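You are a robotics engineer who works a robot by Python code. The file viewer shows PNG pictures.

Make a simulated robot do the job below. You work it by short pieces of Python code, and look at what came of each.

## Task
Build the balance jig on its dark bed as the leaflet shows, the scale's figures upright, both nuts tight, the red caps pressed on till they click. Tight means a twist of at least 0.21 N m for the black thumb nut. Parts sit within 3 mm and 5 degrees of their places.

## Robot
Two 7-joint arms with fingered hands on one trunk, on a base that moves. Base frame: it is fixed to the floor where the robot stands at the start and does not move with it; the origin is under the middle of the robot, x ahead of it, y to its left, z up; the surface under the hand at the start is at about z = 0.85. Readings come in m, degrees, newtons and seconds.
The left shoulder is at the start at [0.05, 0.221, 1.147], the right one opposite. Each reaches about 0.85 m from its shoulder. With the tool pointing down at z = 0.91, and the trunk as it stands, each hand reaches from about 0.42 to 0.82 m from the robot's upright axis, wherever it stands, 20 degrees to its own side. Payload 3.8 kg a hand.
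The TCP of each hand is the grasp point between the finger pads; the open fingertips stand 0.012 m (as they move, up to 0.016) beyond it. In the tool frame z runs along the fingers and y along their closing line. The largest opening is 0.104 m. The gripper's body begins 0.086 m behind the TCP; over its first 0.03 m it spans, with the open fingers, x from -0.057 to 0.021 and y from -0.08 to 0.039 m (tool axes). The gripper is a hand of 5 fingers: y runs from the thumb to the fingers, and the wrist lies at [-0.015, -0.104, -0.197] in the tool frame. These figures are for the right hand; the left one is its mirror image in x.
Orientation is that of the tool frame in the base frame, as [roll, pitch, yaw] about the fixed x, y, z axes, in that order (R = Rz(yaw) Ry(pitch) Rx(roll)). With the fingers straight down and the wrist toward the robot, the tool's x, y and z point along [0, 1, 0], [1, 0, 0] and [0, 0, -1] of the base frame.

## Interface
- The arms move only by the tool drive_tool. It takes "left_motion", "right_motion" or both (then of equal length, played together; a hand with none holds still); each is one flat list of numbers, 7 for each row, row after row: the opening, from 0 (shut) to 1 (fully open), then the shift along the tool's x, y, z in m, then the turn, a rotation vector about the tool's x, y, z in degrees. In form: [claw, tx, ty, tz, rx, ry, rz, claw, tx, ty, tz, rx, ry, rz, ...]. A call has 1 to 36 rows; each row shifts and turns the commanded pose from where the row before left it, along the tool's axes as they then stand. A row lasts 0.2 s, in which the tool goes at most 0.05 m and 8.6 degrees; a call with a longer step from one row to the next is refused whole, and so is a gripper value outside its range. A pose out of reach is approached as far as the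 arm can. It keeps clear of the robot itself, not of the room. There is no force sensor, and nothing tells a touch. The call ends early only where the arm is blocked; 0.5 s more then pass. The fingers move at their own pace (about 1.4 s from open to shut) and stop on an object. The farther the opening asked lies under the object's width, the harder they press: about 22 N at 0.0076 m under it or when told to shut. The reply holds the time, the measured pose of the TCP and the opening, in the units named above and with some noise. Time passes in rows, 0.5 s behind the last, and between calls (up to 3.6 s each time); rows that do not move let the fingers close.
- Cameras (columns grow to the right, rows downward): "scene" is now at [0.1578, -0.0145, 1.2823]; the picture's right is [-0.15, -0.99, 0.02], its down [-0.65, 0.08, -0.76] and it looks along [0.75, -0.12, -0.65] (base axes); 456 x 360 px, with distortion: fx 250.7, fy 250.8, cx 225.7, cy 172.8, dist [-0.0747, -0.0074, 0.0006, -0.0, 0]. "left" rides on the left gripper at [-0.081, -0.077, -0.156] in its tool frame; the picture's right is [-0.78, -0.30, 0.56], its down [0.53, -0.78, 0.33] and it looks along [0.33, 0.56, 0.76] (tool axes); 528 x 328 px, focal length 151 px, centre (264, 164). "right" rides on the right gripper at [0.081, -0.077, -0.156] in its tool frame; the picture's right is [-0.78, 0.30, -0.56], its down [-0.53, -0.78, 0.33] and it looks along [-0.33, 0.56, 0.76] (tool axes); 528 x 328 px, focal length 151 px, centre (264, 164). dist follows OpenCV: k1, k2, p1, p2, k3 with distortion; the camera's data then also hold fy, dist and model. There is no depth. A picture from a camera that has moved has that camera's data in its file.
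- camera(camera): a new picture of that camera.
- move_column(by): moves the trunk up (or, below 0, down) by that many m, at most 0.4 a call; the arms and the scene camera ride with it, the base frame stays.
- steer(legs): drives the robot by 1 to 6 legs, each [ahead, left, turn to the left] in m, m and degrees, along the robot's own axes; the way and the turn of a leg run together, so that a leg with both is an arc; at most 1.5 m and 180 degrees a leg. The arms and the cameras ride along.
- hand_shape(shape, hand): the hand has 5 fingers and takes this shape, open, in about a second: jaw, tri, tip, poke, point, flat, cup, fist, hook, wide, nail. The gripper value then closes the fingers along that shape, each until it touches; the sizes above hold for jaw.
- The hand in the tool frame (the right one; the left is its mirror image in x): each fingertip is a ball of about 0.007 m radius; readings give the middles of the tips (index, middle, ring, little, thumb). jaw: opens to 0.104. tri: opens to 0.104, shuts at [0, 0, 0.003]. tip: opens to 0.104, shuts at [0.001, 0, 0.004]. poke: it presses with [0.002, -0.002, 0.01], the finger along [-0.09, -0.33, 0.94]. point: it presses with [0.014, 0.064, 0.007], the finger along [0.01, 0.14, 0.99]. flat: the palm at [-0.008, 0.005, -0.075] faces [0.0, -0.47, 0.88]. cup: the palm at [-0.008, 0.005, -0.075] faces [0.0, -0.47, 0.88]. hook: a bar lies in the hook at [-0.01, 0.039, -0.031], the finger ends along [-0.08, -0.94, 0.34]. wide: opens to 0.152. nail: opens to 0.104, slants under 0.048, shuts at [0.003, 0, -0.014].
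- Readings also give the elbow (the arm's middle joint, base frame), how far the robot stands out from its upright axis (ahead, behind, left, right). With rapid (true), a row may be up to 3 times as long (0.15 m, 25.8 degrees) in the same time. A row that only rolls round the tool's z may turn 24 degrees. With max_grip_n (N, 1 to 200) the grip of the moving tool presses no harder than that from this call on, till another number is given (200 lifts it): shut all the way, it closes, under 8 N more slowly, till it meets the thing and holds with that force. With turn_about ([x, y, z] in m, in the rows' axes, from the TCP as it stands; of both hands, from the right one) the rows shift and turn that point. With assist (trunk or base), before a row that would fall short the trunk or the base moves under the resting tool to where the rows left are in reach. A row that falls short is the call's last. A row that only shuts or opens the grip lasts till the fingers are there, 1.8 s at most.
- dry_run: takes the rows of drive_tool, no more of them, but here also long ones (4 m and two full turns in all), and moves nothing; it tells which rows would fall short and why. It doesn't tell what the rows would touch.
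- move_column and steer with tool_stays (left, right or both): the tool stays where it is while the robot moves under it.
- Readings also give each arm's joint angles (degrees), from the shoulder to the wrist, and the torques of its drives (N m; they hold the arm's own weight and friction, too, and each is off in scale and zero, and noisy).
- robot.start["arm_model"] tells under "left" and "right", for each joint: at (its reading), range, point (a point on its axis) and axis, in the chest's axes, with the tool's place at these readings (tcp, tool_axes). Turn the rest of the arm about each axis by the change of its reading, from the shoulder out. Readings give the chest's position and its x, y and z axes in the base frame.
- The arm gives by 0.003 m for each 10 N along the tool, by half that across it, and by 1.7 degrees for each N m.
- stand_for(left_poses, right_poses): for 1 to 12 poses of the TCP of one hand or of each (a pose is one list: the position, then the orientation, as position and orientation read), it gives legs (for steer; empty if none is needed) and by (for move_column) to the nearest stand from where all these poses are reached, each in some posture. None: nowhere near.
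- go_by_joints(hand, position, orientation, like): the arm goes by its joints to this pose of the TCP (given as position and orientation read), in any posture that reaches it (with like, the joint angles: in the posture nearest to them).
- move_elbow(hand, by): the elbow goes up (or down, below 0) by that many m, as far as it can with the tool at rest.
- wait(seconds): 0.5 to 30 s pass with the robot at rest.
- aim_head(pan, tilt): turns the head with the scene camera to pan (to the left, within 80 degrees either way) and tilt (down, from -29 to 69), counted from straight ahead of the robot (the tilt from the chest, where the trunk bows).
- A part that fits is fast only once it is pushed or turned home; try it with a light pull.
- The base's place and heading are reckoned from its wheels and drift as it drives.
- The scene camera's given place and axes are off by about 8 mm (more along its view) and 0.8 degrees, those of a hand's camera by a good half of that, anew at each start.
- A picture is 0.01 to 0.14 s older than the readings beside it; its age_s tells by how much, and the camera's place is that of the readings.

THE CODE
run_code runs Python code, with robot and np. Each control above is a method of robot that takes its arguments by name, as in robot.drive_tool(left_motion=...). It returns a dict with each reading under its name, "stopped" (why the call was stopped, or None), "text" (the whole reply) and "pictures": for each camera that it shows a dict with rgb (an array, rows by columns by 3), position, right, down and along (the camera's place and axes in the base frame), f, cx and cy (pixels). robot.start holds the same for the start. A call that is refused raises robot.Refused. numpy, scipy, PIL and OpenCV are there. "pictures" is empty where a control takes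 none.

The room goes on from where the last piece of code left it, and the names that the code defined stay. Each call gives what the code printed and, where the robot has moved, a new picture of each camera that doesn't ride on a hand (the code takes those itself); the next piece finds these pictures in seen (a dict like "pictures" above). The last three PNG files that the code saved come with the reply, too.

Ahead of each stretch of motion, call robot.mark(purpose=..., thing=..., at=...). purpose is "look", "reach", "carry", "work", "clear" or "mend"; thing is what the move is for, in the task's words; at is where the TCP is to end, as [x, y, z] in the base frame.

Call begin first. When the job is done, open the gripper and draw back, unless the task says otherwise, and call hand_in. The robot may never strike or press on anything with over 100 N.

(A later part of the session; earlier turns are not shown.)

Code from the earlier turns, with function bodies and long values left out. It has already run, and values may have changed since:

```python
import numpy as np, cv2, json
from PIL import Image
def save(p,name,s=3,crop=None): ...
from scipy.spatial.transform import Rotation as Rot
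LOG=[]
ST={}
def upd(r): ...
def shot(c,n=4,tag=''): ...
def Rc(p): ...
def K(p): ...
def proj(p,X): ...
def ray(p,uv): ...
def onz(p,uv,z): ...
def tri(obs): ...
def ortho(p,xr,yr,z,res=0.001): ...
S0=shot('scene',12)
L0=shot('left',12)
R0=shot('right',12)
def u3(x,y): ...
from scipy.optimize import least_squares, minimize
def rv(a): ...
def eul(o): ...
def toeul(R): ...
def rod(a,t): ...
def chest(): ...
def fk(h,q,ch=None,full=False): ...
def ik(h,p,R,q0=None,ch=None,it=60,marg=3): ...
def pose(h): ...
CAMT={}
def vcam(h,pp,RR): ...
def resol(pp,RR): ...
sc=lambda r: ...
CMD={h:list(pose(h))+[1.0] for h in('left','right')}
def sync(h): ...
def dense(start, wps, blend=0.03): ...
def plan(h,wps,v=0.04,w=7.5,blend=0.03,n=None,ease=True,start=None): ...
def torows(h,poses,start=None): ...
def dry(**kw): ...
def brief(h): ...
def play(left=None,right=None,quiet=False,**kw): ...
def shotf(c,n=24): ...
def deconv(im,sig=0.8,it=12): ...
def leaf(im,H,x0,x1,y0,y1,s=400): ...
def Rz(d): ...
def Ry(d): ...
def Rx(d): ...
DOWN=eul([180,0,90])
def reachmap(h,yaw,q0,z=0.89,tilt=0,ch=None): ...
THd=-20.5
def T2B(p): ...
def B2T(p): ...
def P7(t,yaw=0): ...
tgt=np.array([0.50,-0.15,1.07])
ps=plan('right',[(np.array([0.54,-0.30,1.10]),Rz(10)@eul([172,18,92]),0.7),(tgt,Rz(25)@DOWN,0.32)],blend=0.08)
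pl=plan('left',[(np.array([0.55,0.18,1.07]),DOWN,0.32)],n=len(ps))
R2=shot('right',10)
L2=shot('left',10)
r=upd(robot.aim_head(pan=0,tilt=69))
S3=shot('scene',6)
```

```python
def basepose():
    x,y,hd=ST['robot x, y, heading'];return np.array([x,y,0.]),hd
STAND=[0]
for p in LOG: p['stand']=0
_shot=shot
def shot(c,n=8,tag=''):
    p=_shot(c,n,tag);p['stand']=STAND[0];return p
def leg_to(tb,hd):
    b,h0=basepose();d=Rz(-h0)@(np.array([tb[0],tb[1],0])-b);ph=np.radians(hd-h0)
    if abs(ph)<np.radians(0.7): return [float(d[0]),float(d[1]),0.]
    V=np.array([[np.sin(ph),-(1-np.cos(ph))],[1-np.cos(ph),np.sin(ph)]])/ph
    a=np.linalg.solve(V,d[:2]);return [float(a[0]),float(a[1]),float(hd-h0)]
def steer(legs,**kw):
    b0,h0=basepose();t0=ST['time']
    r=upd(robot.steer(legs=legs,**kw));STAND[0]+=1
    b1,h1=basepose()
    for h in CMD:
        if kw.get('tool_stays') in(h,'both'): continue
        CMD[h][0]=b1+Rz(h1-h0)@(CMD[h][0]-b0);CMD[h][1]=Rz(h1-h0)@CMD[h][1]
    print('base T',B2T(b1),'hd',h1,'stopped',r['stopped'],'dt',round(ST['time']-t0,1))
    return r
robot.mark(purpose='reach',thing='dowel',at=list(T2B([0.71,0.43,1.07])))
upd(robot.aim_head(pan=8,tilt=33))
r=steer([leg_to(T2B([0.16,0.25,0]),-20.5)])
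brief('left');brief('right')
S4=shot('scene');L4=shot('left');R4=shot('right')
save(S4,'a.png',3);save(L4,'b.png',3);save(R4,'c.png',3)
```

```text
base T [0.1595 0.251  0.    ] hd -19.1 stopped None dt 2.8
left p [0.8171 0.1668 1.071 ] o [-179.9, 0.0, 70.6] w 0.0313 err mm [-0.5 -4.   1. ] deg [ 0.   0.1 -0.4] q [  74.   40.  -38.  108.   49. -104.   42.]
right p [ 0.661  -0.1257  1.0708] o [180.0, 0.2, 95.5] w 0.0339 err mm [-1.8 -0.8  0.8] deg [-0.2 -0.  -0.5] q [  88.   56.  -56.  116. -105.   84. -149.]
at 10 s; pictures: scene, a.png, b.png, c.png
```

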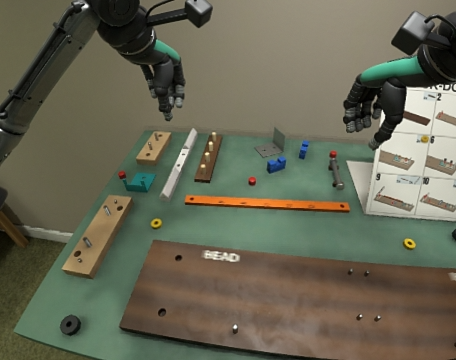

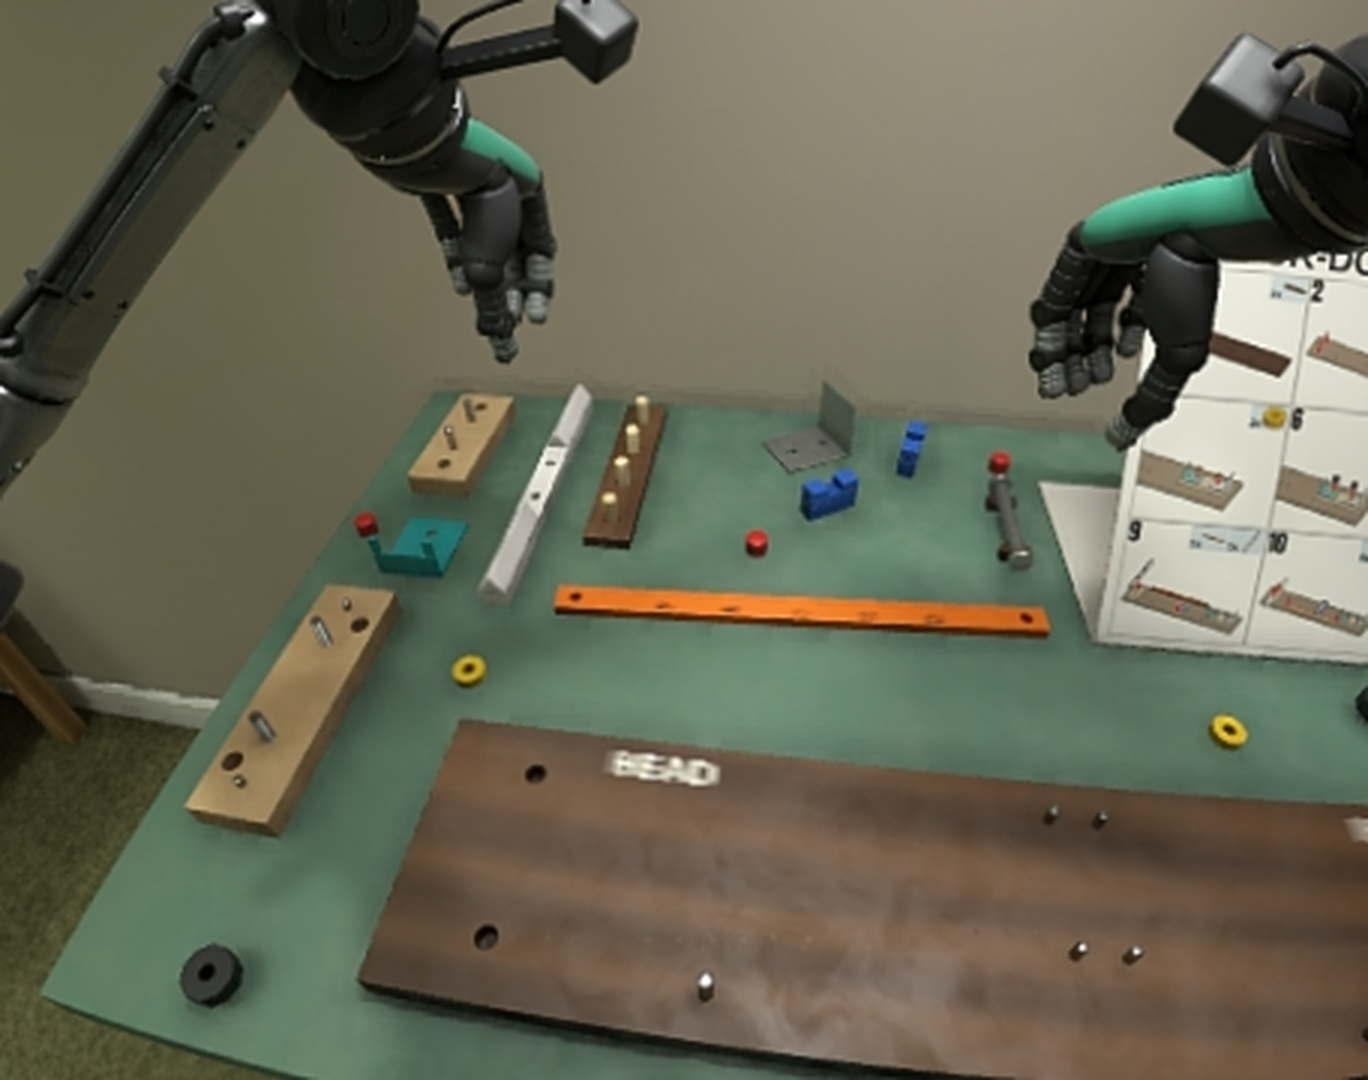

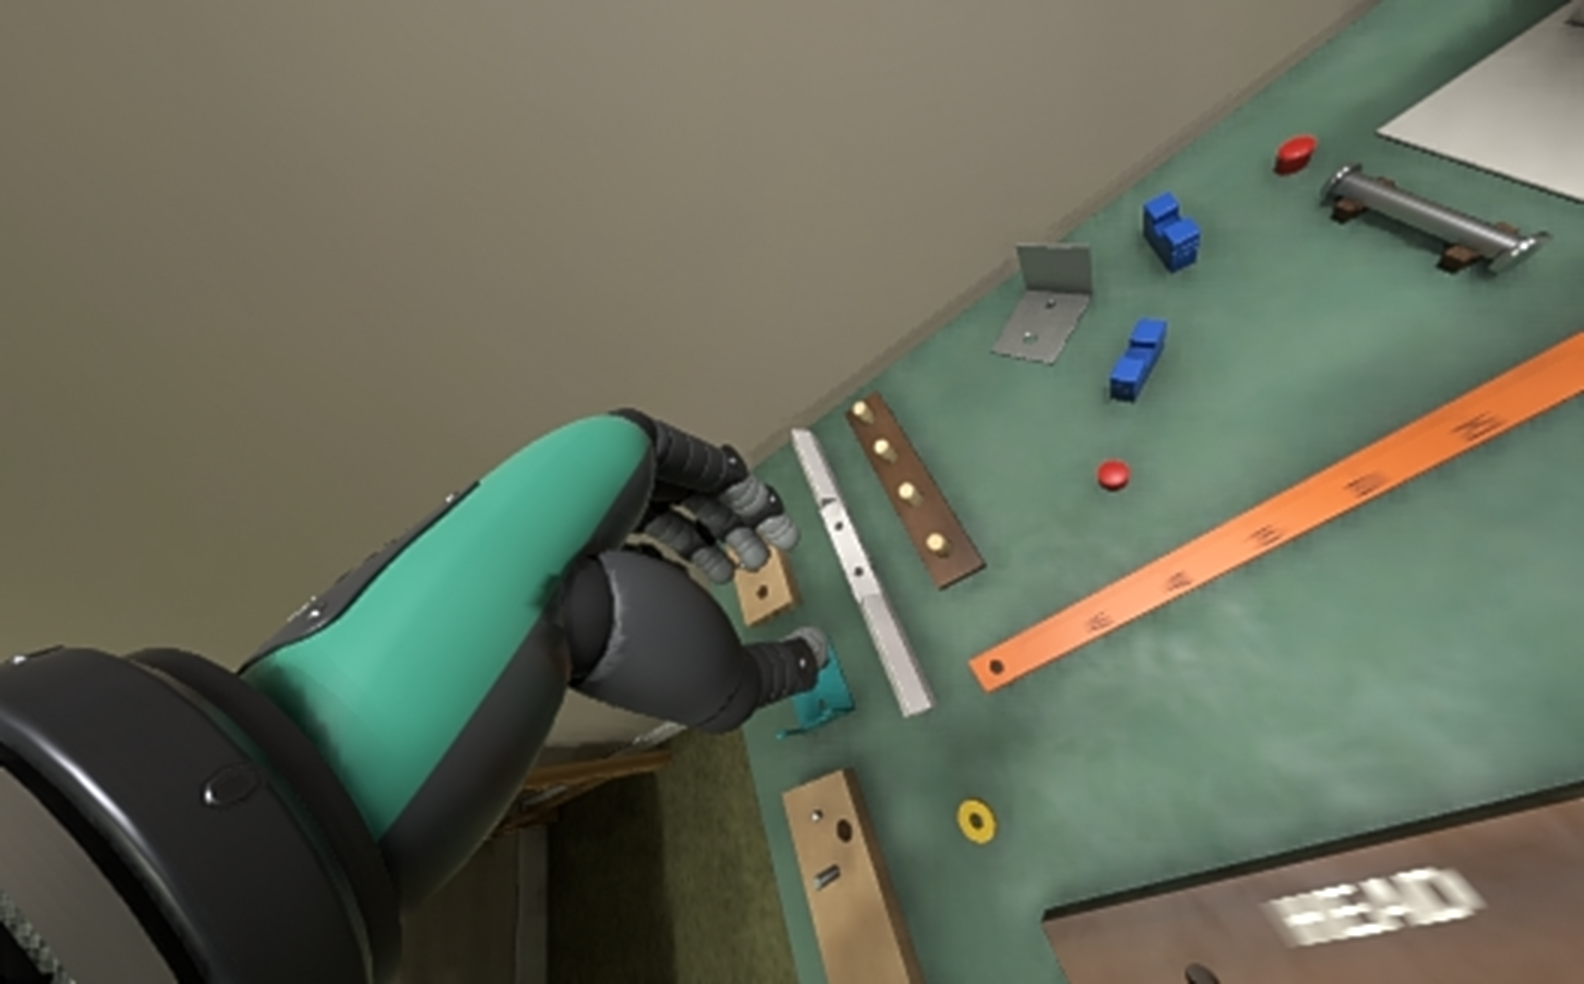

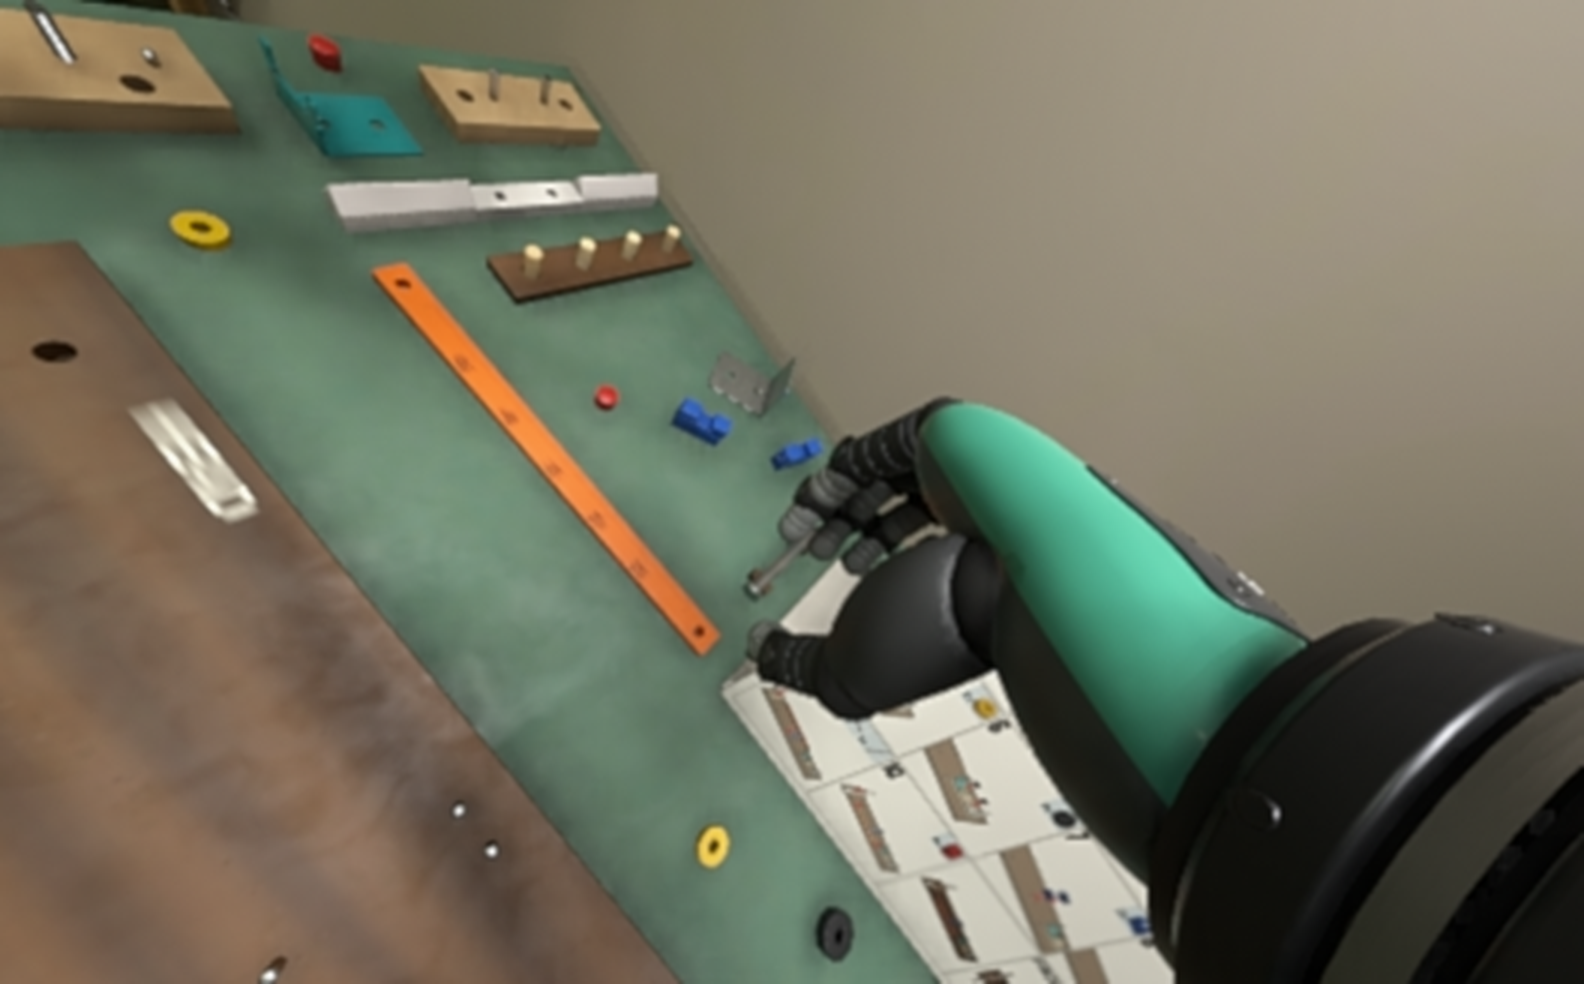

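```python
from scipy.spatial import ConvexHull
from scipy.special import erf
from scipy.ndimage import gaussian_filter
MC={c:np.zeros(6) for c in('left','right','scene')}   # mount corrections (shift, rotvec) in camera axes
SC={0:np.zeros(3)}                                      # stand corrections (du,dv,dyaw) about table point C0
C0=np.array([0.55,0.15,0])
RT=Rz(-THd)
def s2w(k,sc=None):
    s=(sc or SC).get(k)
    if s is None: s=SC[max(j for j in SC if j<k)]
    Q=rod([0,0,1],s[2]);return Q@RT, C0-Q@C0+np.array([s[0],s[1],0])
def cam(p,mc=None,sc=None,e=None):
    A,t=s2w(p['stand'],sc)
    if '_R' not in p: p['_R']=Rc(p)
    m=(mc or MC)[p['cam']]
    R=p['_R'];pos=p['position']+R@m[:3];R=R@rv(m[3:])
    e=p.get('e') if e is None else e
    if e is not None: pos=pos+e[:3];R=rv(e[3:])@R
    R=A@R;pos=A@pos+t
    q={k:p[k] for k in('f','cx','cy','fy','dist','rgb','cam','id') if k in p}
    q.update(position=pos,right=R[:,0],down=R[:,1],along=R[:,2],R=R);return q
_Rc=Rc
def Rc(p): return p['R'] if 'R' in p else _Rc(p)
SIG={'left':0.62,'right':0.9,'scene':0.62}
ANG=np.linspace(0,2*np.pi,24,endpoint=False)
def circ(c,r,R=None):
    X=np.c_[np.cos(ANG),np.sin(ANG),0*ANG]*r*1.006
    return np.array(c)+(X if R is None else X@R.T)
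def sdist(poly,G):
    h=cv2.convexHull(poly.astype(np.float32),returnPoints=False).ravel();Pn=poly[h]
    E=np.roll(Pn,-1,0)-Pn;L=np.linalg.norm(E,axis=1);k=L>1e-7;E=E[k];Pn=Pn[k];N=np.c_[E[:,1],-E[:,0]]/L[k,None]
    off=(N*Pn).sum(1)
    if ((N@Pn.mean(0))-off).max()>1e-9: N=-N;off=-off
    return (G@N.T-off).max(1)
class Patch:
    def __init__(s,c,polys,marg=2.5,excl=(),ss=2,roi=None):
        R_=roi if roi is not None else polys
        al=np.vstack(R_);Hh,W=c['rgb'].shape[:2];m=marg+3
        s.x0,s.y0=np.floor(al.min(0)-m).astype(int);s.x1,s.y1=np.ceil(al.max(0)+m).astype(int)
        s.x0=max(s.x0,0);s.y0=max(s.y0,0);s.x1=min(s.x1,W-1);s.y1=min(s.y1,Hh-1)
        s.ss=ss;s.c=c;s.sig=SIG[c['cam']]
        xs=np.arange(s.x0,s.x1+1);ys=np.arange(s.y0,s.y1+1);s.sh=(len(ys),len(xs))
        G=np.stack(np.meshgrid(xs,ys),2).reshape(-1,2).astype(float)
        s.m=np.min([sdist(q,G) for q in R_],0)<marg
        for q in excl: s.m&=sdist(q,G)>1.2
        o=(np.arange(ss)+.5)/ss-.5
        s.G=np.stack(np.meshgrid((xs[:,None]+o).ravel(),(ys[:,None]+o).ravel()),2).reshape(-1,2)
        s.I=c['rgb'][s.y0:s.y1+1,s.x0:s.x1+1].reshape(-1,3).astype(float)[s.m]
        s.P=G[s.m];s.Pn=(s.P-s.P.mean(0))/max(1,s.P.std())
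    def res(s,polys,grad=(),full=False):
        ss=s.ss;rem=np.ones(len(s.G));cov=[]
        for q in polys[::-1]:
            a=np.clip(0.5-sdist(q,s.G)*ss,0,1);cov.append(a*rem);rem=rem*(1-a)
        cov=[rem]+cov[::-1];cols=[];lam=[]
        for i,a in enumerate(cov):
            b=cv2.GaussianBlur(a.reshape(s.sh[0]*ss,s.sh[1]*ss),(0,0),max(0.1,np.sqrt(s.sig**2-1/12)*ss))
            b=b.reshape(s.sh[0],ss,s.sh[1],ss).mean((1,3)).ravel()[s.m]
            cols.append(b);lam.append(1e-3)
            if i==0 or (i-1) in grad:
                Pn=s.Pn-(b@s.Pn)/(b.sum()+1e-9)
                cols+=[b*Pn[:,0],b*Pn[:,1]];lam+=[0.1,0.1]
        A=np.array(cols).T;Im=s.I-s.I.mean(0)
        x=np.linalg.solve(A.T@A+np.diag(lam),A.T@Im);r=A@x-Im
        if full:
            o=np.zeros((s.sh[0]*s.sh[1],3));o[s.m]=A@x+s.I.mean(0);return o.reshape(*s.sh,3)
        return r.ravel()
def fit2d(c,layers,ref,search=4,grad=(),marg=2.5,excl=()):
    polys=[proj(c,l) for l in layers];d=np.zeros(2)
    if search:
        pt=Patch(c,polys,marg=search+1.5,ss=1,excl=excl)
        g=[np.array([a,b]) for a in np.arange(-search,search+.1,1.) for b in np.arange(-search,search+.1,1.)]
        d=min(g,key=lambda d:(pt.res([q+d for q in polys])**2).sum())
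    for it in range(2):
        pt=Patch(c,[q+d for q in polys],marg=marg,excl=excl)
        r=least_squares(lambda x:pt.res([q+d+x for q in polys],grad),np.zeros(2),diff_step=None,x_scale=1,jac=lambda x:np.array([(pt.res([q+d+x+e for q in polys],grad)-pt.res([q+d+x-e for q in polys],grad))/0.2 for e in np.eye(2)*0.1]).T,max_nfev=12)
        d=d+r.x
    q=np.sqrt((r.fun**2).mean())/(pt.I-pt.I.mean(0)).std()
    return proj(c,ref)[0]+d,d,q
def Z(z): return np.array([0,0,z])
def m_hole(X,r): return [circ(X,r)]
def m_cyl(X,r,h): return [np.vstack([circ(X,r),circ(X-Z(h),r)]),circ(X,r)]
def m_ring(X,r,h,ri): return m_cyl(X,r,h)+[circ(X,ri)]
# rough clicks in the two best hand pictures
c1,c2=cam(L4),cam(R4)
for k,a,b in [('yel1',(976,820),(201,227)),('red1',(1113,472),(607,395)),('barL',(996,666),(403,283)),('d1',(936,542),(533,253)),('d2',(907,491),(587,245)),('d3',(882,446),(632,238)),('d4',(861,409),(674,233)),('bm1',(858,571),(499,196)),('bm2',(838,526),(551,192)),('sb1',(762,592),(465,95)),('lb2',(844,830),(137,84)),('hFL',(1201,977),(54,351))]:
    print(k,tri([(c1,u3(*a)),(c2,u3(*b))]))
```

```text
yel1 (array([0.5922, 0.4768, 0.8676]), [array([-0. , -0.5]), array([-0.8, -0.2])])
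red1 (array([0.749 , 0.2875, 0.8747]), [array([0.1, 0.3]), array([ 0.2, -0. ])])
barL (array([0.6689, 0.4191, 0.87  ]), [array([-0. , -0.2]), array([-0.2, -0. ])])
d1 (array([0.7585, 0.4116, 0.8934]), [array([0., 0.]), array([ 0., -0.])])
d2 (array([0.8081, 0.4126, 0.8936]), [array([0. , 0.1]), array([ 0.1, -0. ])])
d3 (array([0.8569, 0.4133, 0.8949]), [array([0.1, 0.4]), array([ 0.4, -0.1])])
d4 (array([0.9081, 0.4142, 0.8934]), [array([-0. , -0.1]), array([-0.1,  0. ])])
bm1 (array([0.777 , 0.4858, 0.8719]), [array([0. , 0.1]), array([0.2, 0. ])])
bm2 (array([0.8247, 0.4868, 0.8731]), [array([0. , 0.1]), array([ 0.1, -0. ])])
sb1 (array([0.8036, 0.5822, 0.8786]), [array([-0. , -0.1]), array([-0.1, -0. ])])
lb2 (array([0.6089, 0.5677, 0.8781]), [array([ 0. , -0.5]), array([-0.8, -0.3])])
hFL (array([0.5142, 0.4008, 0.8814]), [array([-0. , -0.2]), array([-0.2, -0. ])])
at 10 s; pictures: none, as the robot has not moved
```

```python
zb=0.876
FT={ # name: [X, kind, dims]
'hFL':[np.array([0.515,0.399,zb]),'hole',(0.0055,)],'hNL':[np.array([0.420,0.397,zb]),'hole',(0.0055,)],
'hFR':[np.array([0.490,-0.095,zb]),'hole',(0.0055,)],'hNR':[np.array([0.458,-0.217,zb]),'hole',(0.0055,)],
'yel1':[np.array([0.594,0.476,0.865]),'ring',(0.0115,0.004,0.004)],'yel2':[np.array([0.610,-0.05,0.865]),'ring',(0.0115,0.004,0.004)],
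'red1':[np.array([0.749,0.286,0.873]),'cyl',(0.008,0.012)],'red2':[np.array([0.716,0.622,0.873]),'cyl',(0.008,0.012)],'red3':[np.array([0.880,0.056,0.873]),'cyl',(0.008,0.012)],
'nut1':[np.array([0.378,0.538,0.874]),'ring',(0.015,0.012,0.004)],'nut2':[np.array([0.638,-0.173,0.874]),'ring',(0.015,0.012,0.004)],
'barL':[np.array([0.670,0.418,0.867]),'hole',(0.004,)],'barR':[np.array([0.694,0.071,0.867]),'hole',(0.004,)],
'sb1':[np.array([0.8036,0.5822,0.8786]),'hole',(0.0055,)],'sb2':[np.array([0.898,0.585,0.8786]),'hole',(0.0055,)],
'lb2':[np.array([0.6089,0.5677,0.8781]),'hole',(0.0055,)],'lb1':[np.array([0.485,0.598,0.8781]),'hole',(0.0055,)],
'bm1':[np.array([0.777,0.4858,0.872]),'hole',(0.0035,)],'bm2':[np.array([0.8247,0.4868,0.872]),'hole',(0.0035,)]}
def layers(k,X=None,dims=None):
    X0,kind,d=FT[k];X=X0 if X is None else X;d=d if dims is None else dims
    return {'hole':m_hole,'cyl':m_cyl,'ring':m_ring}[kind](X,*d)
MASK={'right':np.zeros((328,528),np.uint8),'left':np.zeros((328,528),np.uint8)}
cv2.fillPoly(MASK['right'],[(np.array([(765,510),(800,440),(940,385),(1020,400),(1320,620),(1584,620),(1584,984),(1130,984),(1130,860),(980,690),(800,770),(700,780),(700,720),(735,630),(770,610),(810,620),(830,580)])/3).astype(np.int32)],1)
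MASK['left']=MASK['right'][:,::-1].copy()
OBS={}
def visible(c,X,m=6):
    if ((X-c['position'])@c['along'])<0.03: return False
    d=(X-c['position'])@Rc(c)
    if 'dist' in c and np.hypot(d[0],d[1])/d[2]>1.45: return False
    u,v=proj(c,X)[0];Hh,W=c['rgb'].shape[:2]
    if not(m<u<W-m and m<v<Hh-m): return False
    return not(c['cam'] in MASK and MASK[c['cam']][int(v),int(u)])
def measure(p,names=None,search=3,qmax=0.5,show=True):
    c=cam(p);s=''
    for k in (names or FT):
        X=FT[k][0]
        if not visible(c,X): OBS.pop((p['id'],k),None);continue
        L=layers(k)
        try: uv,d,q=fit2d(c,L,X,search,grad=(0,),marg=1.8 if k[:2] in('ba','bm','sb','lb') else 2.5)
        except Exception as ex_: continue
        s+=' %s(%.1f,%.1f|%.2f)'%(k,d[0],d[1],q)
        if q<qmax and np.abs(d).max()<search+1.5: OBS[(p['id'],k)]=uv
        else: OBS.pop((p['id'],k),None);s+='X'
    if show: print(p['id'],p['cam'],s)
for p in LOG:
    if p['cam']!='scene': measure(p)
```

```text
1 left  hFL(0.4,-0.8|0.32) hNL(0.2,0.4|0.39) yel1(1.1,-0.8|0.19) red1(2.8,-1.3|0.33) red3(-3.4,-0.7|0.46) barL(-0.5,0.8|0.86)X barR(0.0,-0.3|0.25) sb1(1.9,-2.0|0.20) sb2(-1.3,-1.4|0.80)X bm1(1.2,0.3|0.87)X bm2(1.6,3.3|0.97)X
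2 right  hFL(1.8,1.1|0.20) hNL(1.1,1.0|0.18) hFR(-0.4,1.0|0.16) hNR(-0.3,0.6|0.17) yel1(2.7,2.6|0.21) yel2(0.0,-0.1|0.14) red1(1.8,2.5|0.25) red3(0.5,-1.2|0.29) barL(-0.6,0.3|0.77)X barR(1.1,2.0|0.81)X sb1(3.7,4.0|0.26) sb2(3.1,0.8|0.83)X lb2(5.4,4.3|0.22)X bm1(-1.1,-2.4|0.86)X bm2(-0.7,3.5|0.85)X
3 right  red3(0.1,8.8|0.62)X nut2(-10.5,-0.5|0.30)X
5 right  hFL(1.0,1.2|0.21) hNL(0.3,0.8|0.18) hFR(-0.4,2.8|0.35) yel1(1.2,2.3|0.19) red1(1.0,2.9|0.21) red2(4.0,3.8|0.25) nut1(-1.3,0.7|0.28) nut2(0.3,0.4|0.24) barL(1.2,2.3|0.74)X sb1(-1.1,-0.2|0.85)X sb2(-1.3,-3.9|0.89)X lb2(2.2,3.4|0.34) lb1(-0.8,1.1|0.74)X bm1(1.2,-3.5|0.92)X bm2(-3.1,1.9|0.90)X
6 left  hFL(0.8,-0.7|0.29) hNL(0.5,0.6|0.38) yel1(1.3,-0.9|0.21) red1(3.2,-1.6|0.31) red3(-3.0,-1.5|0.46) barL(-0.6,0.6|0.86)X barR(0.9,-1.0|0.25) sb1(2.0,-2.2|0.24) sb2(1.5,0.9|0.60)X bm1(1.1,0.3|0.89)X bm2(1.5,3.0|0.95)X
10 left  yel1(-0.3,2.2|0.20) red1(-1.0,0.4|0.42) red3(-1.8,3.4|0.94)X barL(-0.5,1.0|0.24) sb1(0.1,0.0|0.23) lb2(0.1,0.7|0.37) bm1(0.1,0.0|0.20) bm2(0.0,-0.3|0.16)
11 right  hFL(-3.9,-2.8|0.29) yel1(-1.8,-1.3|0.19) yel2(-1.0,-5.5|0.16)X red1(-0.4,-0.6|0.37) red2(4.6,0.3|0.23)X nut2(-1.3,-6.7|0.29)X barL(-1.0,-1.3|0.27) barR(-2.9,-0.9|0.56)X sb1(0.1,0.2|0.18) sb2(0.7,0.6|0.22) lb2(0.9,0.2|0.31) bm1(-1.8,2.0|0.85)X bm2(-2.7,1.5|0.87)X
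at 10 s; pictures: none, as the robot has not moved
```

```python
from scipy.sparse import lil_matrix
GROUPS=[['hFL','hNL','hFR','hNR'],['yel1','yel2'],['red1','red2','red3'],['nut1','nut2'],['barL','barR'],['sb1','sb2','lb1','lb2'],['bm1','bm2']]
EXTRA=[]  # further residual functions of (mc)
def BA(pose_sig=(0.0003,0.0007),px=0.25,verbose=True):
    obs=sorted(OBS.items());ids=sorted({k[0] for k,_ in obs});names=sorted({k[1] for k,_ in obs})
    stands=sorted({LOG[i]['stand'] for i in ids}-{0})
    for k in stands:
        if k not in SC: SC[k]=SC[max(j for j in SC if j<k)].copy()
    cams=['left','right','scene'];n0=18;n1=n0+3*len(stands);n2=n1+3*len(names);n3=n2+6*len(ids)
    x0=np.r_[np.concatenate([MC[c] for c in cams]),np.concatenate([SC[k] for k in stands]) if stands else [],np.concatenate([FT[k][0] for k in names]),np.concatenate([LOG[i].get('e',np.zeros(6)) for i in ids])]
    byid={i:[(names.index(k[1]),uv) for k,uv in obs if k[0]==i] for i in ids}
    def un(x):
        mc={c:x[6*i:6*i+6] for i,c in enumerate(cams)};sc={0:np.zeros(3)};sc.update({k:x[n0+3*i:n0+3*i+3] for i,k in enumerate(stands)})
        return mc,sc,x[n1:n2].reshape(-1,3),x[n2:].reshape(-1,6)
    def f(x):
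        mc,sc,X,E=un(x);r=[]
        for j,i in enumerate(ids):
            c=cam(LOG[i],mc,sc,E[j]);o=byid[i];d=((proj(c,X[[a for a,_ in o]])-np.array([b for _,b in o]))/px).ravel()
            r.append(d/(1+(d/2)**2)**.25 if False else np.sign(d)*2*np.sqrt(np.log1p((d/2)**2)))
        r.append((E/np.repeat(pose_sig,3)).ravel())
        for c in cams: r.append(mc[c]/np.repeat((0.006,0.012) if c=='scene' else (0.0035,0.007),3))
        for g in GROUPS:
            ii=[names.index(k) for k in g if k in names]
            if len(ii)>1: r.append((X[ii,2]-X[ii,2].mean())/0.0002)
        r.append(((X.ravel()-x0[n1:n2])/0.05))
        for fn in EXTRA: r.append(fn(mc))
        return np.concatenate(r)
    r=least_squares(f,x0,x_scale=0.001,max_nfev=40)
    mc,sc,X,E=un(r.x);MC.update({c:v.copy() for c,v in mc.items()});SC.update({k:v.copy() for k,v in sc.items()})
    for k,v in zip(names,X): FT[k][0]=v.copy()
    for i,e in zip(ids,E): LOG[i]['e']=e.copy()
    sd=np.sqrt(np.diag(np.linalg.pinv(r.jac.T@r.jac)))
    if verbose:
        for i,c in enumerate(cams): print(c,(MC[c][:3]*1e3).round(1),np.degrees(MC[c][3:]).round(2),'+-',(sd[6*i:6*i+3]*1e3).round(1),np.degrees(sd[6*i+3:6*i+6]).round(2))
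        print({k:((v[:2]*1e3).round(1).tolist(),round(np.degrees(v[2]),2)) for k,v in SC.items()})
    rs=[];bad=[]
    for (i,k),uv in obs:
        d=proj(cam(LOG[i]),FT[k][0])[0]-uv;rs.append(np.linalg.norm(d))
        if rs[-1]>0.8: bad.append((i,k,d.round(1).tolist()))
    print('n',len(rs),'median',np.median(rs).round(3),'bad',bad)
    return E
for k,uv in dict(hFL=(349,532),hNL=(282,617),hFR=(967,671),hNR=(1152,739),yel1=(328,474),yel2=(898,556),red1=(576,408),barL=(422,436),barR=(767,472),nut1=(94,628),nut2=(1044,548)).items(): OBS[(S0['id'],k)]=u3(*uv)
for k,uv in dict(hFL=(535,773),hNL=(486,937),yel1=(468,668),yel2=(1229,729),red1=(756,539),barL=(575,596),barR=(1027,618),nut1=(206,971),lb1=(232,762),lb2=(359,625),sb1=(444,464),sb2=(480,407),bm1=(536,496),bm2=(551,463)).items(): OBS[(S4['id'],k)]=u3(*uv)
for k,uv in dict(yel2=(713,846),nut2=(837,936),barR=(699,631),bm1=(499,196),bm2=(551,192),red2=(322,46)).items(): OBS[(R4['id'],k)]=u3(*uv)
BA(px=1.0);BA(px=0.6)
for p in LOG: measure(p,search=2)
BA()
for k,v in FT.items(): print(k,v[0])
```

```text
left [ 2.8 -1.2  2.2] [ 0.06  0.22 -0.02] +- [2.5 2.5 2.4] [0.29 0.29 0.27]
right [ 0.6 -1.5  2. ] [ 0.06 -0.07 -0.05] +- [2.5 2.3 2.4] [0.23 0.25 0.24]
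scene [ -0.1   2.8 -16.7] [-0.15 -0.53 -0.26] +- [3.5 3.7 3. ] [0.32 0.31 0.23]
{0: ([0.0, 0.0], np.float64(0.0)), 1: ([-5.0, -10.4], np.float64(-0.8))}
n 77 median 0.24 bad [(0, 'nut1', [-0.9, 0.1]), (1, 'hNL', [0.8, -0.1]), (5, 'nut2', [-0.4, -0.7])]
left [ 3.4 -1.4  1.7] [ 0.04  0.26 -0.06] +- [2.3 2.2 2.3] [0.25 0.24 0.23]
right [ 1.3 -1.5  1.7] [ 0.03 -0.11 -0.09] +- [2.2 2.  2.2] [0.19 0.21 0.21]
scene [  0.6   2.7 -17.2] [-0.13 -0.52 -0.29] +- [2.8 3.2 2.6] [0.25 0.26 0.2 ]
{0: ([0.0, 0.0], np.float64(0.0)), 1: ([-5.3, -10.5], np.float64(-0.8))}
n 77 median 0.192 bad [(0, 'nut1', [-0.9, 0.0])]
0 scene  hFL(0.1,-0.1|0.24) hNL(-0.0,-0.2|0.15) hFR(-0.1,0.1|0.15) hNR(-0.1,0.2|0.20) yel1(-0.2,-0.1|0.26) yel2(0.3,0.0|0.23) red1(0.0,-0.1|0.17) red2(-0.2,-0.3|0.44) red3(-0.1,-0.1|0.49) nut1(-0.6,0.1|0.29) nut2(0.5,0.1|0.37) barL(0.1,-0.2|0.59)X barR(0.0,0.1|0.42) sb1(-0.4,-0.2|0.25) sb2(-1.6,-2.0|0.71)X lb2(-0.2,-0.3|0.24) lb1(-0.2,-0.4|0.32) bm1(2.0,2.9|0.45) bm2(-0.0,1.7|0.58)X
1 left  hFL(-0.5,-0.0|0.31) hNL(-0.7,0.0|0.35) yel1(-0.2,0.1|0.18) red1(-0.2,0.0|0.31) red3(-0.1,0.2|0.46) barL(-0.2,0.0|0.35) barR(-0.1,0.1|0.24) sb1(-0.0,-0.0|0.19) sb2(0.3,-0.1|0.61)X bm1(0.8,2.5|0.89)X bm2(0.8,2.7|0.92)X
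2 right  hFL(-0.1,-0.0|0.20) hNL(-0.0,0.1|0.17) hFR(-0.2,-0.1|0.15) hNR(0.1,0.1|0.16) yel1(-0.1,0.0|0.20) yel2(0.1,-0.0|0.14) red1(0.1,-0.2|0.24) red2(0.3,0.2|0.20) red3(-0.0,-0.2|0.29) barL(-0.1,0.0|0.43) barR(1.2,2.0|0.81)X sb1(-0.1,-0.0|0.27) sb2(-0.0,0.2|0.27) lb2(0.1,0.1|0.23) bm1(-3.4,0.6|0.83)X bm2(3.1,-0.2|0.87)X
3 right  red3(-2.0,7.3|0.63)X
4 scene  hFL(0.2,-0.2|0.28) hNL(0.1,-0.2|0.15) hFR(0.1,0.0|0.17) hNR(0.0,0.1|0.22) yel1(-0.1,-0.2|0.25) yel2(0.4,0.0|0.24) red1(0.1,-0.1|0.18) red2(0.0,-0.3|0.42) red3(0.1,-0.3|0.50) nut1(-0.5,0.0|0.30) nut2(0.6,-0.2|0.37) barL(0.4,0.3|0.63)X barR(-3.9,0.2|0.85)X sb1(-0.3,-0.3|0.20) sb2(-1.5,-2.1|0.72)X lb2(-0.2,-0.3|0.23) lb1(0.1,-0.5|0.30) bm1(-0.5,2.2|0.48) bm2(2.4,-1.9|0.84)X
5 right  hFL(-0.1,0.2|0.22) hNL(0.1,0.2|0.18) hFR(-0.0,0.3|0.32) yel1(-0.1,0.1|0.18) red1(0.1,0.1|0.21) red2(0.1,0.0|0.25) nut1(-0.0,0.0|0.34) nut2(0.6,0.6|0.29) barL(-1.7,-1.8|0.88)X sb1(-0.0,-0.1|0.24) sb2(-2.0,2.0|0.88)X lb2(-0.2,0.0|0.35) lb1(0.4,0.4|0.25) bm1(3.4,1.0|0.84)X bm2(-3.7,-0.7|0.79)X
6 left  hFL(-0.1,0.2|0.28) hNL(-0.3,0.2|0.36) yel1(-0.1,0.2|0.18) red1(-0.1,-0.0|0.29) red3(0.1,-0.2|0.45) barL(-0.1,0.1|0.34) barR(0.2,-0.1|0.22) sb1(-0.0,-0.0|0.24) sb2(0.2,-0.2|0.51)X bm1(-1.3,-2.1|0.90)X bm2(1.1,2.7|0.93)X
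7 scene  hFL(0.3,-0.2|0.23) hNL(0.1,-0.2|0.18) hFR(0.1,0.0|0.21) hNR(0.2,0.2|0.18) yel1(-0.1,-0.2|0.23) yel2(0.4,0.1|0.23) red1(0.2,-0.2|0.20) red2(-0.0,-0.4|0.46) red3(0.1,-0.0|0.80)X nut1(-0.4,0.0|0.29) nut2(0.7,-0.0|0.38) barL(0.2,-0.3|0.64)X barR(0.2,0.1|0.60)X sb1(-0.1,-0.3|0.22) sb2(-1.2,-2.2|0.71)X lb2(-0.2,-0.2|0.29) lb1(0.1,-0.4|0.34) bm1(2.2,-0.8|0.69)X bm2(-2.5,1.5|0.72)X
8 scene  hFR(-1.2,0.2|0.17) hNR(-1.7,0.1|0.19) nut1(0.9,-0.4|0.36) nut2(-0.8,1.0|0.50)
9 scene  hFL(0.3,-0.1|0.23) hNL(0.3,-0.3|0.47) yel1(-0.0,0.0|0.22) yel2(0.0,0.1|0.24) red1(-0.1,-0.0|0.28) red2(-0.1,-0.4|0.32) red3(-0.6,0.0|0.35) nut1(-0.5,0.3|0.34) barL(-0.0,0.0|0.22) barR(-0.4,0.1|0.26) sb1(-0.2,-0.2|0.18) sb2(0.3,-0.3|0.30) lb2(-0.2,0.0|0.35) lb1(0.1,-0.4|0.42) bm1(-0.3,0.0|0.18) bm2(-0.3,0.0|0.34)
10 left  yel1(0.3,0.0|0.20) red1(0.2,-0.2|0.41) red3(0.8,-0.2|0.32) barL(0.2,-0.1|0.20) lb2(0.2,-0.2|0.32) bm1(-0.0,-0.2|0.18) bm2(0.1,-0.2|0.14)
11 right  hFL(0.1,0.1|0.23) yel1(0.2,-0.1|0.18) yel2(-0.1,-0.1|0.16) red1(0.1,-0.1|0.36) red2(0.4,-0.1|0.23) nut2(0.1,-0.3|0.30) barL(0.0,-0.1|0.26) barR(-0.1,-0.3|0.13) sb1(-0.0,-0.2|0.17) sb2(-0.1,-0.1|0.22) lb2(0.2,-0.0|0.28) bm1(0.1,-0.2|0.22) bm2(0.1,-0.1|0.26)
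left [6.5 0.9 5.9] [ 0.    0.2  -0.05] +- [1.5 1.4 1.6] [0.13 0.12 0.11]
right [-1.8  1.1  5. ] [-0.03 -0.15 -0.03] +- [1.2 1.2 1.4] [0.08 0.1  0.09]
scene [ -2.3   8.2 -15.8] [-0.15 -0.29 -0.31] +- [1.3 0.9 0.9] [0.09 0.08 0.07]
{0: ([0.0, 0.0], np.float64(0.0)), 1: ([-4.1, -10.1], np.float64(-0.77))}
n 124 median 0.097 bad [(0, 'bm1', [-2.3, -2.9]), (4, 'bm1', [0.3, -2.2])]
hFL [0.5143 0.388  0.8795]
hNL [0.4202 0.3873 0.8795]
hFR [ 0.4865 -0.0936  0.8795]
hNR [ 0.4559 -0.2117  0.8795]
yel1 [0.5925 0.4615 0.8661]
yel2 [ 0.6075 -0.0491  0.8661]
red1 [0.7449 0.2731 0.8717]
red2 [0.7248 0.6039 0.8717]
red3 [0.8824 0.0583 0.8717]
nut1 [0.3763 0.5277 0.8746]
nut2 [ 0.6353 -0.169   0.8746]
barL [0.6671 0.4036 0.8685]
barR [0.6892 0.0708 0.8686]
sb1 [0.8011 0.5608 0.8781]
sb2 [0.8951 0.5602 0.8781]
lb2 [0.6102 0.549  0.8781]
lb1 [0.4922 0.5797 0.8781]
bm1 [0.7732 0.4662 0.8728]
bm2 [0.8205 0.4664 0.8728]
at 10 s; pictures: none, as the robot has not moved
```

```python
for k in [(0,'bm1'),(4,'bm1')]: OBS.pop(k,None)
def orth(M): u,s,vt=np.linalg.svd(M);return u@vt
NOM={}
for h in('left','right'):
    ps=[p for p in LOG if p['cam']==h]
    print(h,np.mean([eul(p['st'][h+'_orientation']).T@(p['position']-p['st'][h+'_position']) for p in ps],0))
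Mr=orth(np.mean([eul(p['st'][p['cam']+'_orientation']).T@_Rc(p) if p['cam']=='right' else np.diag([-1,1,1])@eul(p['st']['left_orientation']).T@_Rc(p)@np.diag([-1,1,1]) for p in LOG if p['cam']!='scene'],0))
print(Mr)
NOM['right']=(np.array([0.0809,-0.0774,-0.1555]),Mr);NOM['left']=(np.array([-0.0809,-0.0774,-0.1555]),np.diag([-1,1,1])@Mr@np.diag([-1,1,1]))
def toolB(p):
    c,M=NOM[p['cam']];R=_Rc(p)@M.T;return p['position']-R@c,R
def toolW(p):
    A,t=s2w(p['stand']);pos,R=toolB(p)
    return A@pos+t,A@R
def toolcam(h,mc=None):
    c,M=NOM[h];m=(mc or MC)[h];R=M@rv(m[3:])
    return dict(position=c+M@m[:3],R=R,along=R[:,2],f=150.6,cx=264.,cy=164.,cam=h)
def sph(c,X,r):
    d=X-c['position'];n=np.linalg.norm(d);d/=n;a=np.cross(d,[0.3,0.2,1]);a/=np.linalg.norm(a);b=np.cross(d,a)
    return X+r*(np.outer(np.cos(ANG),a)+np.outer(np.sin(ANG),b))
def view(c,ctr,hw=30,s=12,polys=(),pts=(),hh=None,gam=1.0,lines=()):
    hh=hh or hw;x0=int(round(ctr[0]-hw));y0=int(round(ctr[1]-hh))
    M=np.array([[s,0,(-x0+.5)*s-.5],[0,s,(-y0+.5)*s-.5]],float)
    im=cv2.warpAffine(c['rgb'],M,(2*hw*s,2*hh*s),flags=cv2.INTER_CUBIC)
    if gam!=1: im=(255*(im/255.)**gam).astype(np.uint8)
    im=np.ascontiguousarray(im)
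    T=lambda uv:np.round((uv@M[:,:2].T+M[:,2])*16).astype(np.int32)
    cols=[(255,0,255),(0,255,255),(255,255,0),(255,80,80),(80,255,80),(120,120,255)]
    for i,q in enumerate(polys):
        uv=proj(c,q);hh_=cv2.convexHull(uv.astype(np.float32)).reshape(-1,2)
        cv2.polylines(im,[T(hh_)],True,cols[i%6],1,cv2.LINE_AA,4)
    for i,q in enumerate(lines): cv2.polylines(im,[T(proj(c,q))],False,cols[i%6],1,cv2.LINE_AA,4)
    for i,q in enumerate(pts):
        a=T(proj(c,q))[0]//16;cv2.drawMarker(im,(int(a[0]),int(a[1])),cols[i%6],cv2.MARKER_CROSS,10,1)
    return im
def out(ims,name='a.png',cols=None):
    cols=cols or len(ims);rows=[]
    Hh=max(i.shape[0] for i in ims);W=max(i.shape[1] for i in ims)
    ims=[np.pad(i,((0,Hh-i.shape[0]+2),(0,W-i.shape[1]+2),(0,0))) for i in ims]
    while len(ims)%cols: ims.append(np.zeros_like(ims[0]))
    Image.fromarray(np.vstack([np.hstack(ims[i:i+cols]) for i in range(0,len(ims),cols)])).save(name)
ims=[]
for p in(L2,R2,L0,R0):
    h=p['cam'];c=toolcam(h);c['rgb']=p['rgb'];tips=np.array(p['st'][h+'_fingertips'])
    ims.append(view(c,proj(c,[0,0,0])[0],36,6,[sph(c,t,0.007) for t in tips],hh=68,gam=0.7))
out(ims)
```

```text
left [-0.0813 -0.0771 -0.1551]
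right [ 0.0802 -0.0784 -0.1545]
[[-0.7767 -0.534  -0.3341]
 [ 0.2956 -0.7773  0.5554]
 [-0.5563  0.3326  0.7615]]
at 10 s; pictures: a.png
```

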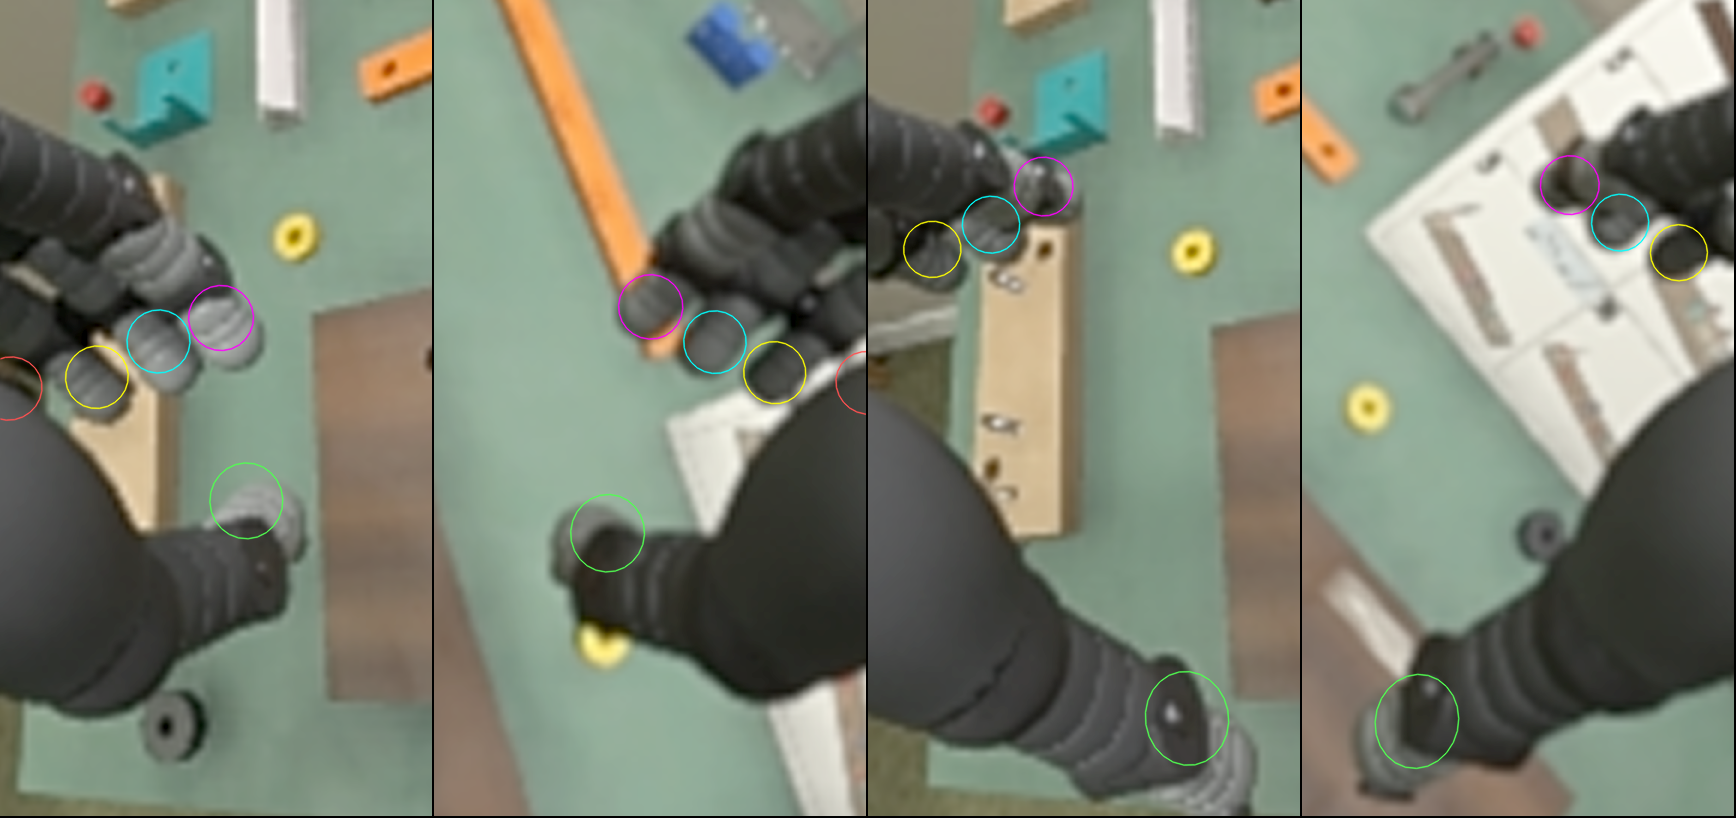

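```python
def mir(p): return dict(rgb=np.ascontiguousarray(p['rgb'][:,::-1]))
a=view(L4,(200,215),100,8,hh=90,gam=0.6);b=view(mir(R4),(200,215),100,8,hh=90,gam=0.6)
ga=cv2.cvtColor(a,cv2.COLOR_RGB2GRAY);gb=cv2.cvtColor(b,cv2.COLOR_RGB2GRAY)
Image.fromarray(np.dstack([ga,gb,gb])).save('a.png')
ga=cv2.cvtColor(view(L4,(140,220),140,5,hh=108,gam=0.6),cv2.COLOR_RGB2GRAY);gb=cv2.cvtColor(view(mir(R4),(140,220),140,5,hh=108,gam=0.6),cv2.COLOR_RGB2GRAY)
Image.fromarray(np.dstack([ga,gb,gb])).save('b.png')
```

```text
at 10 s; pictures: a.png, b.png
```

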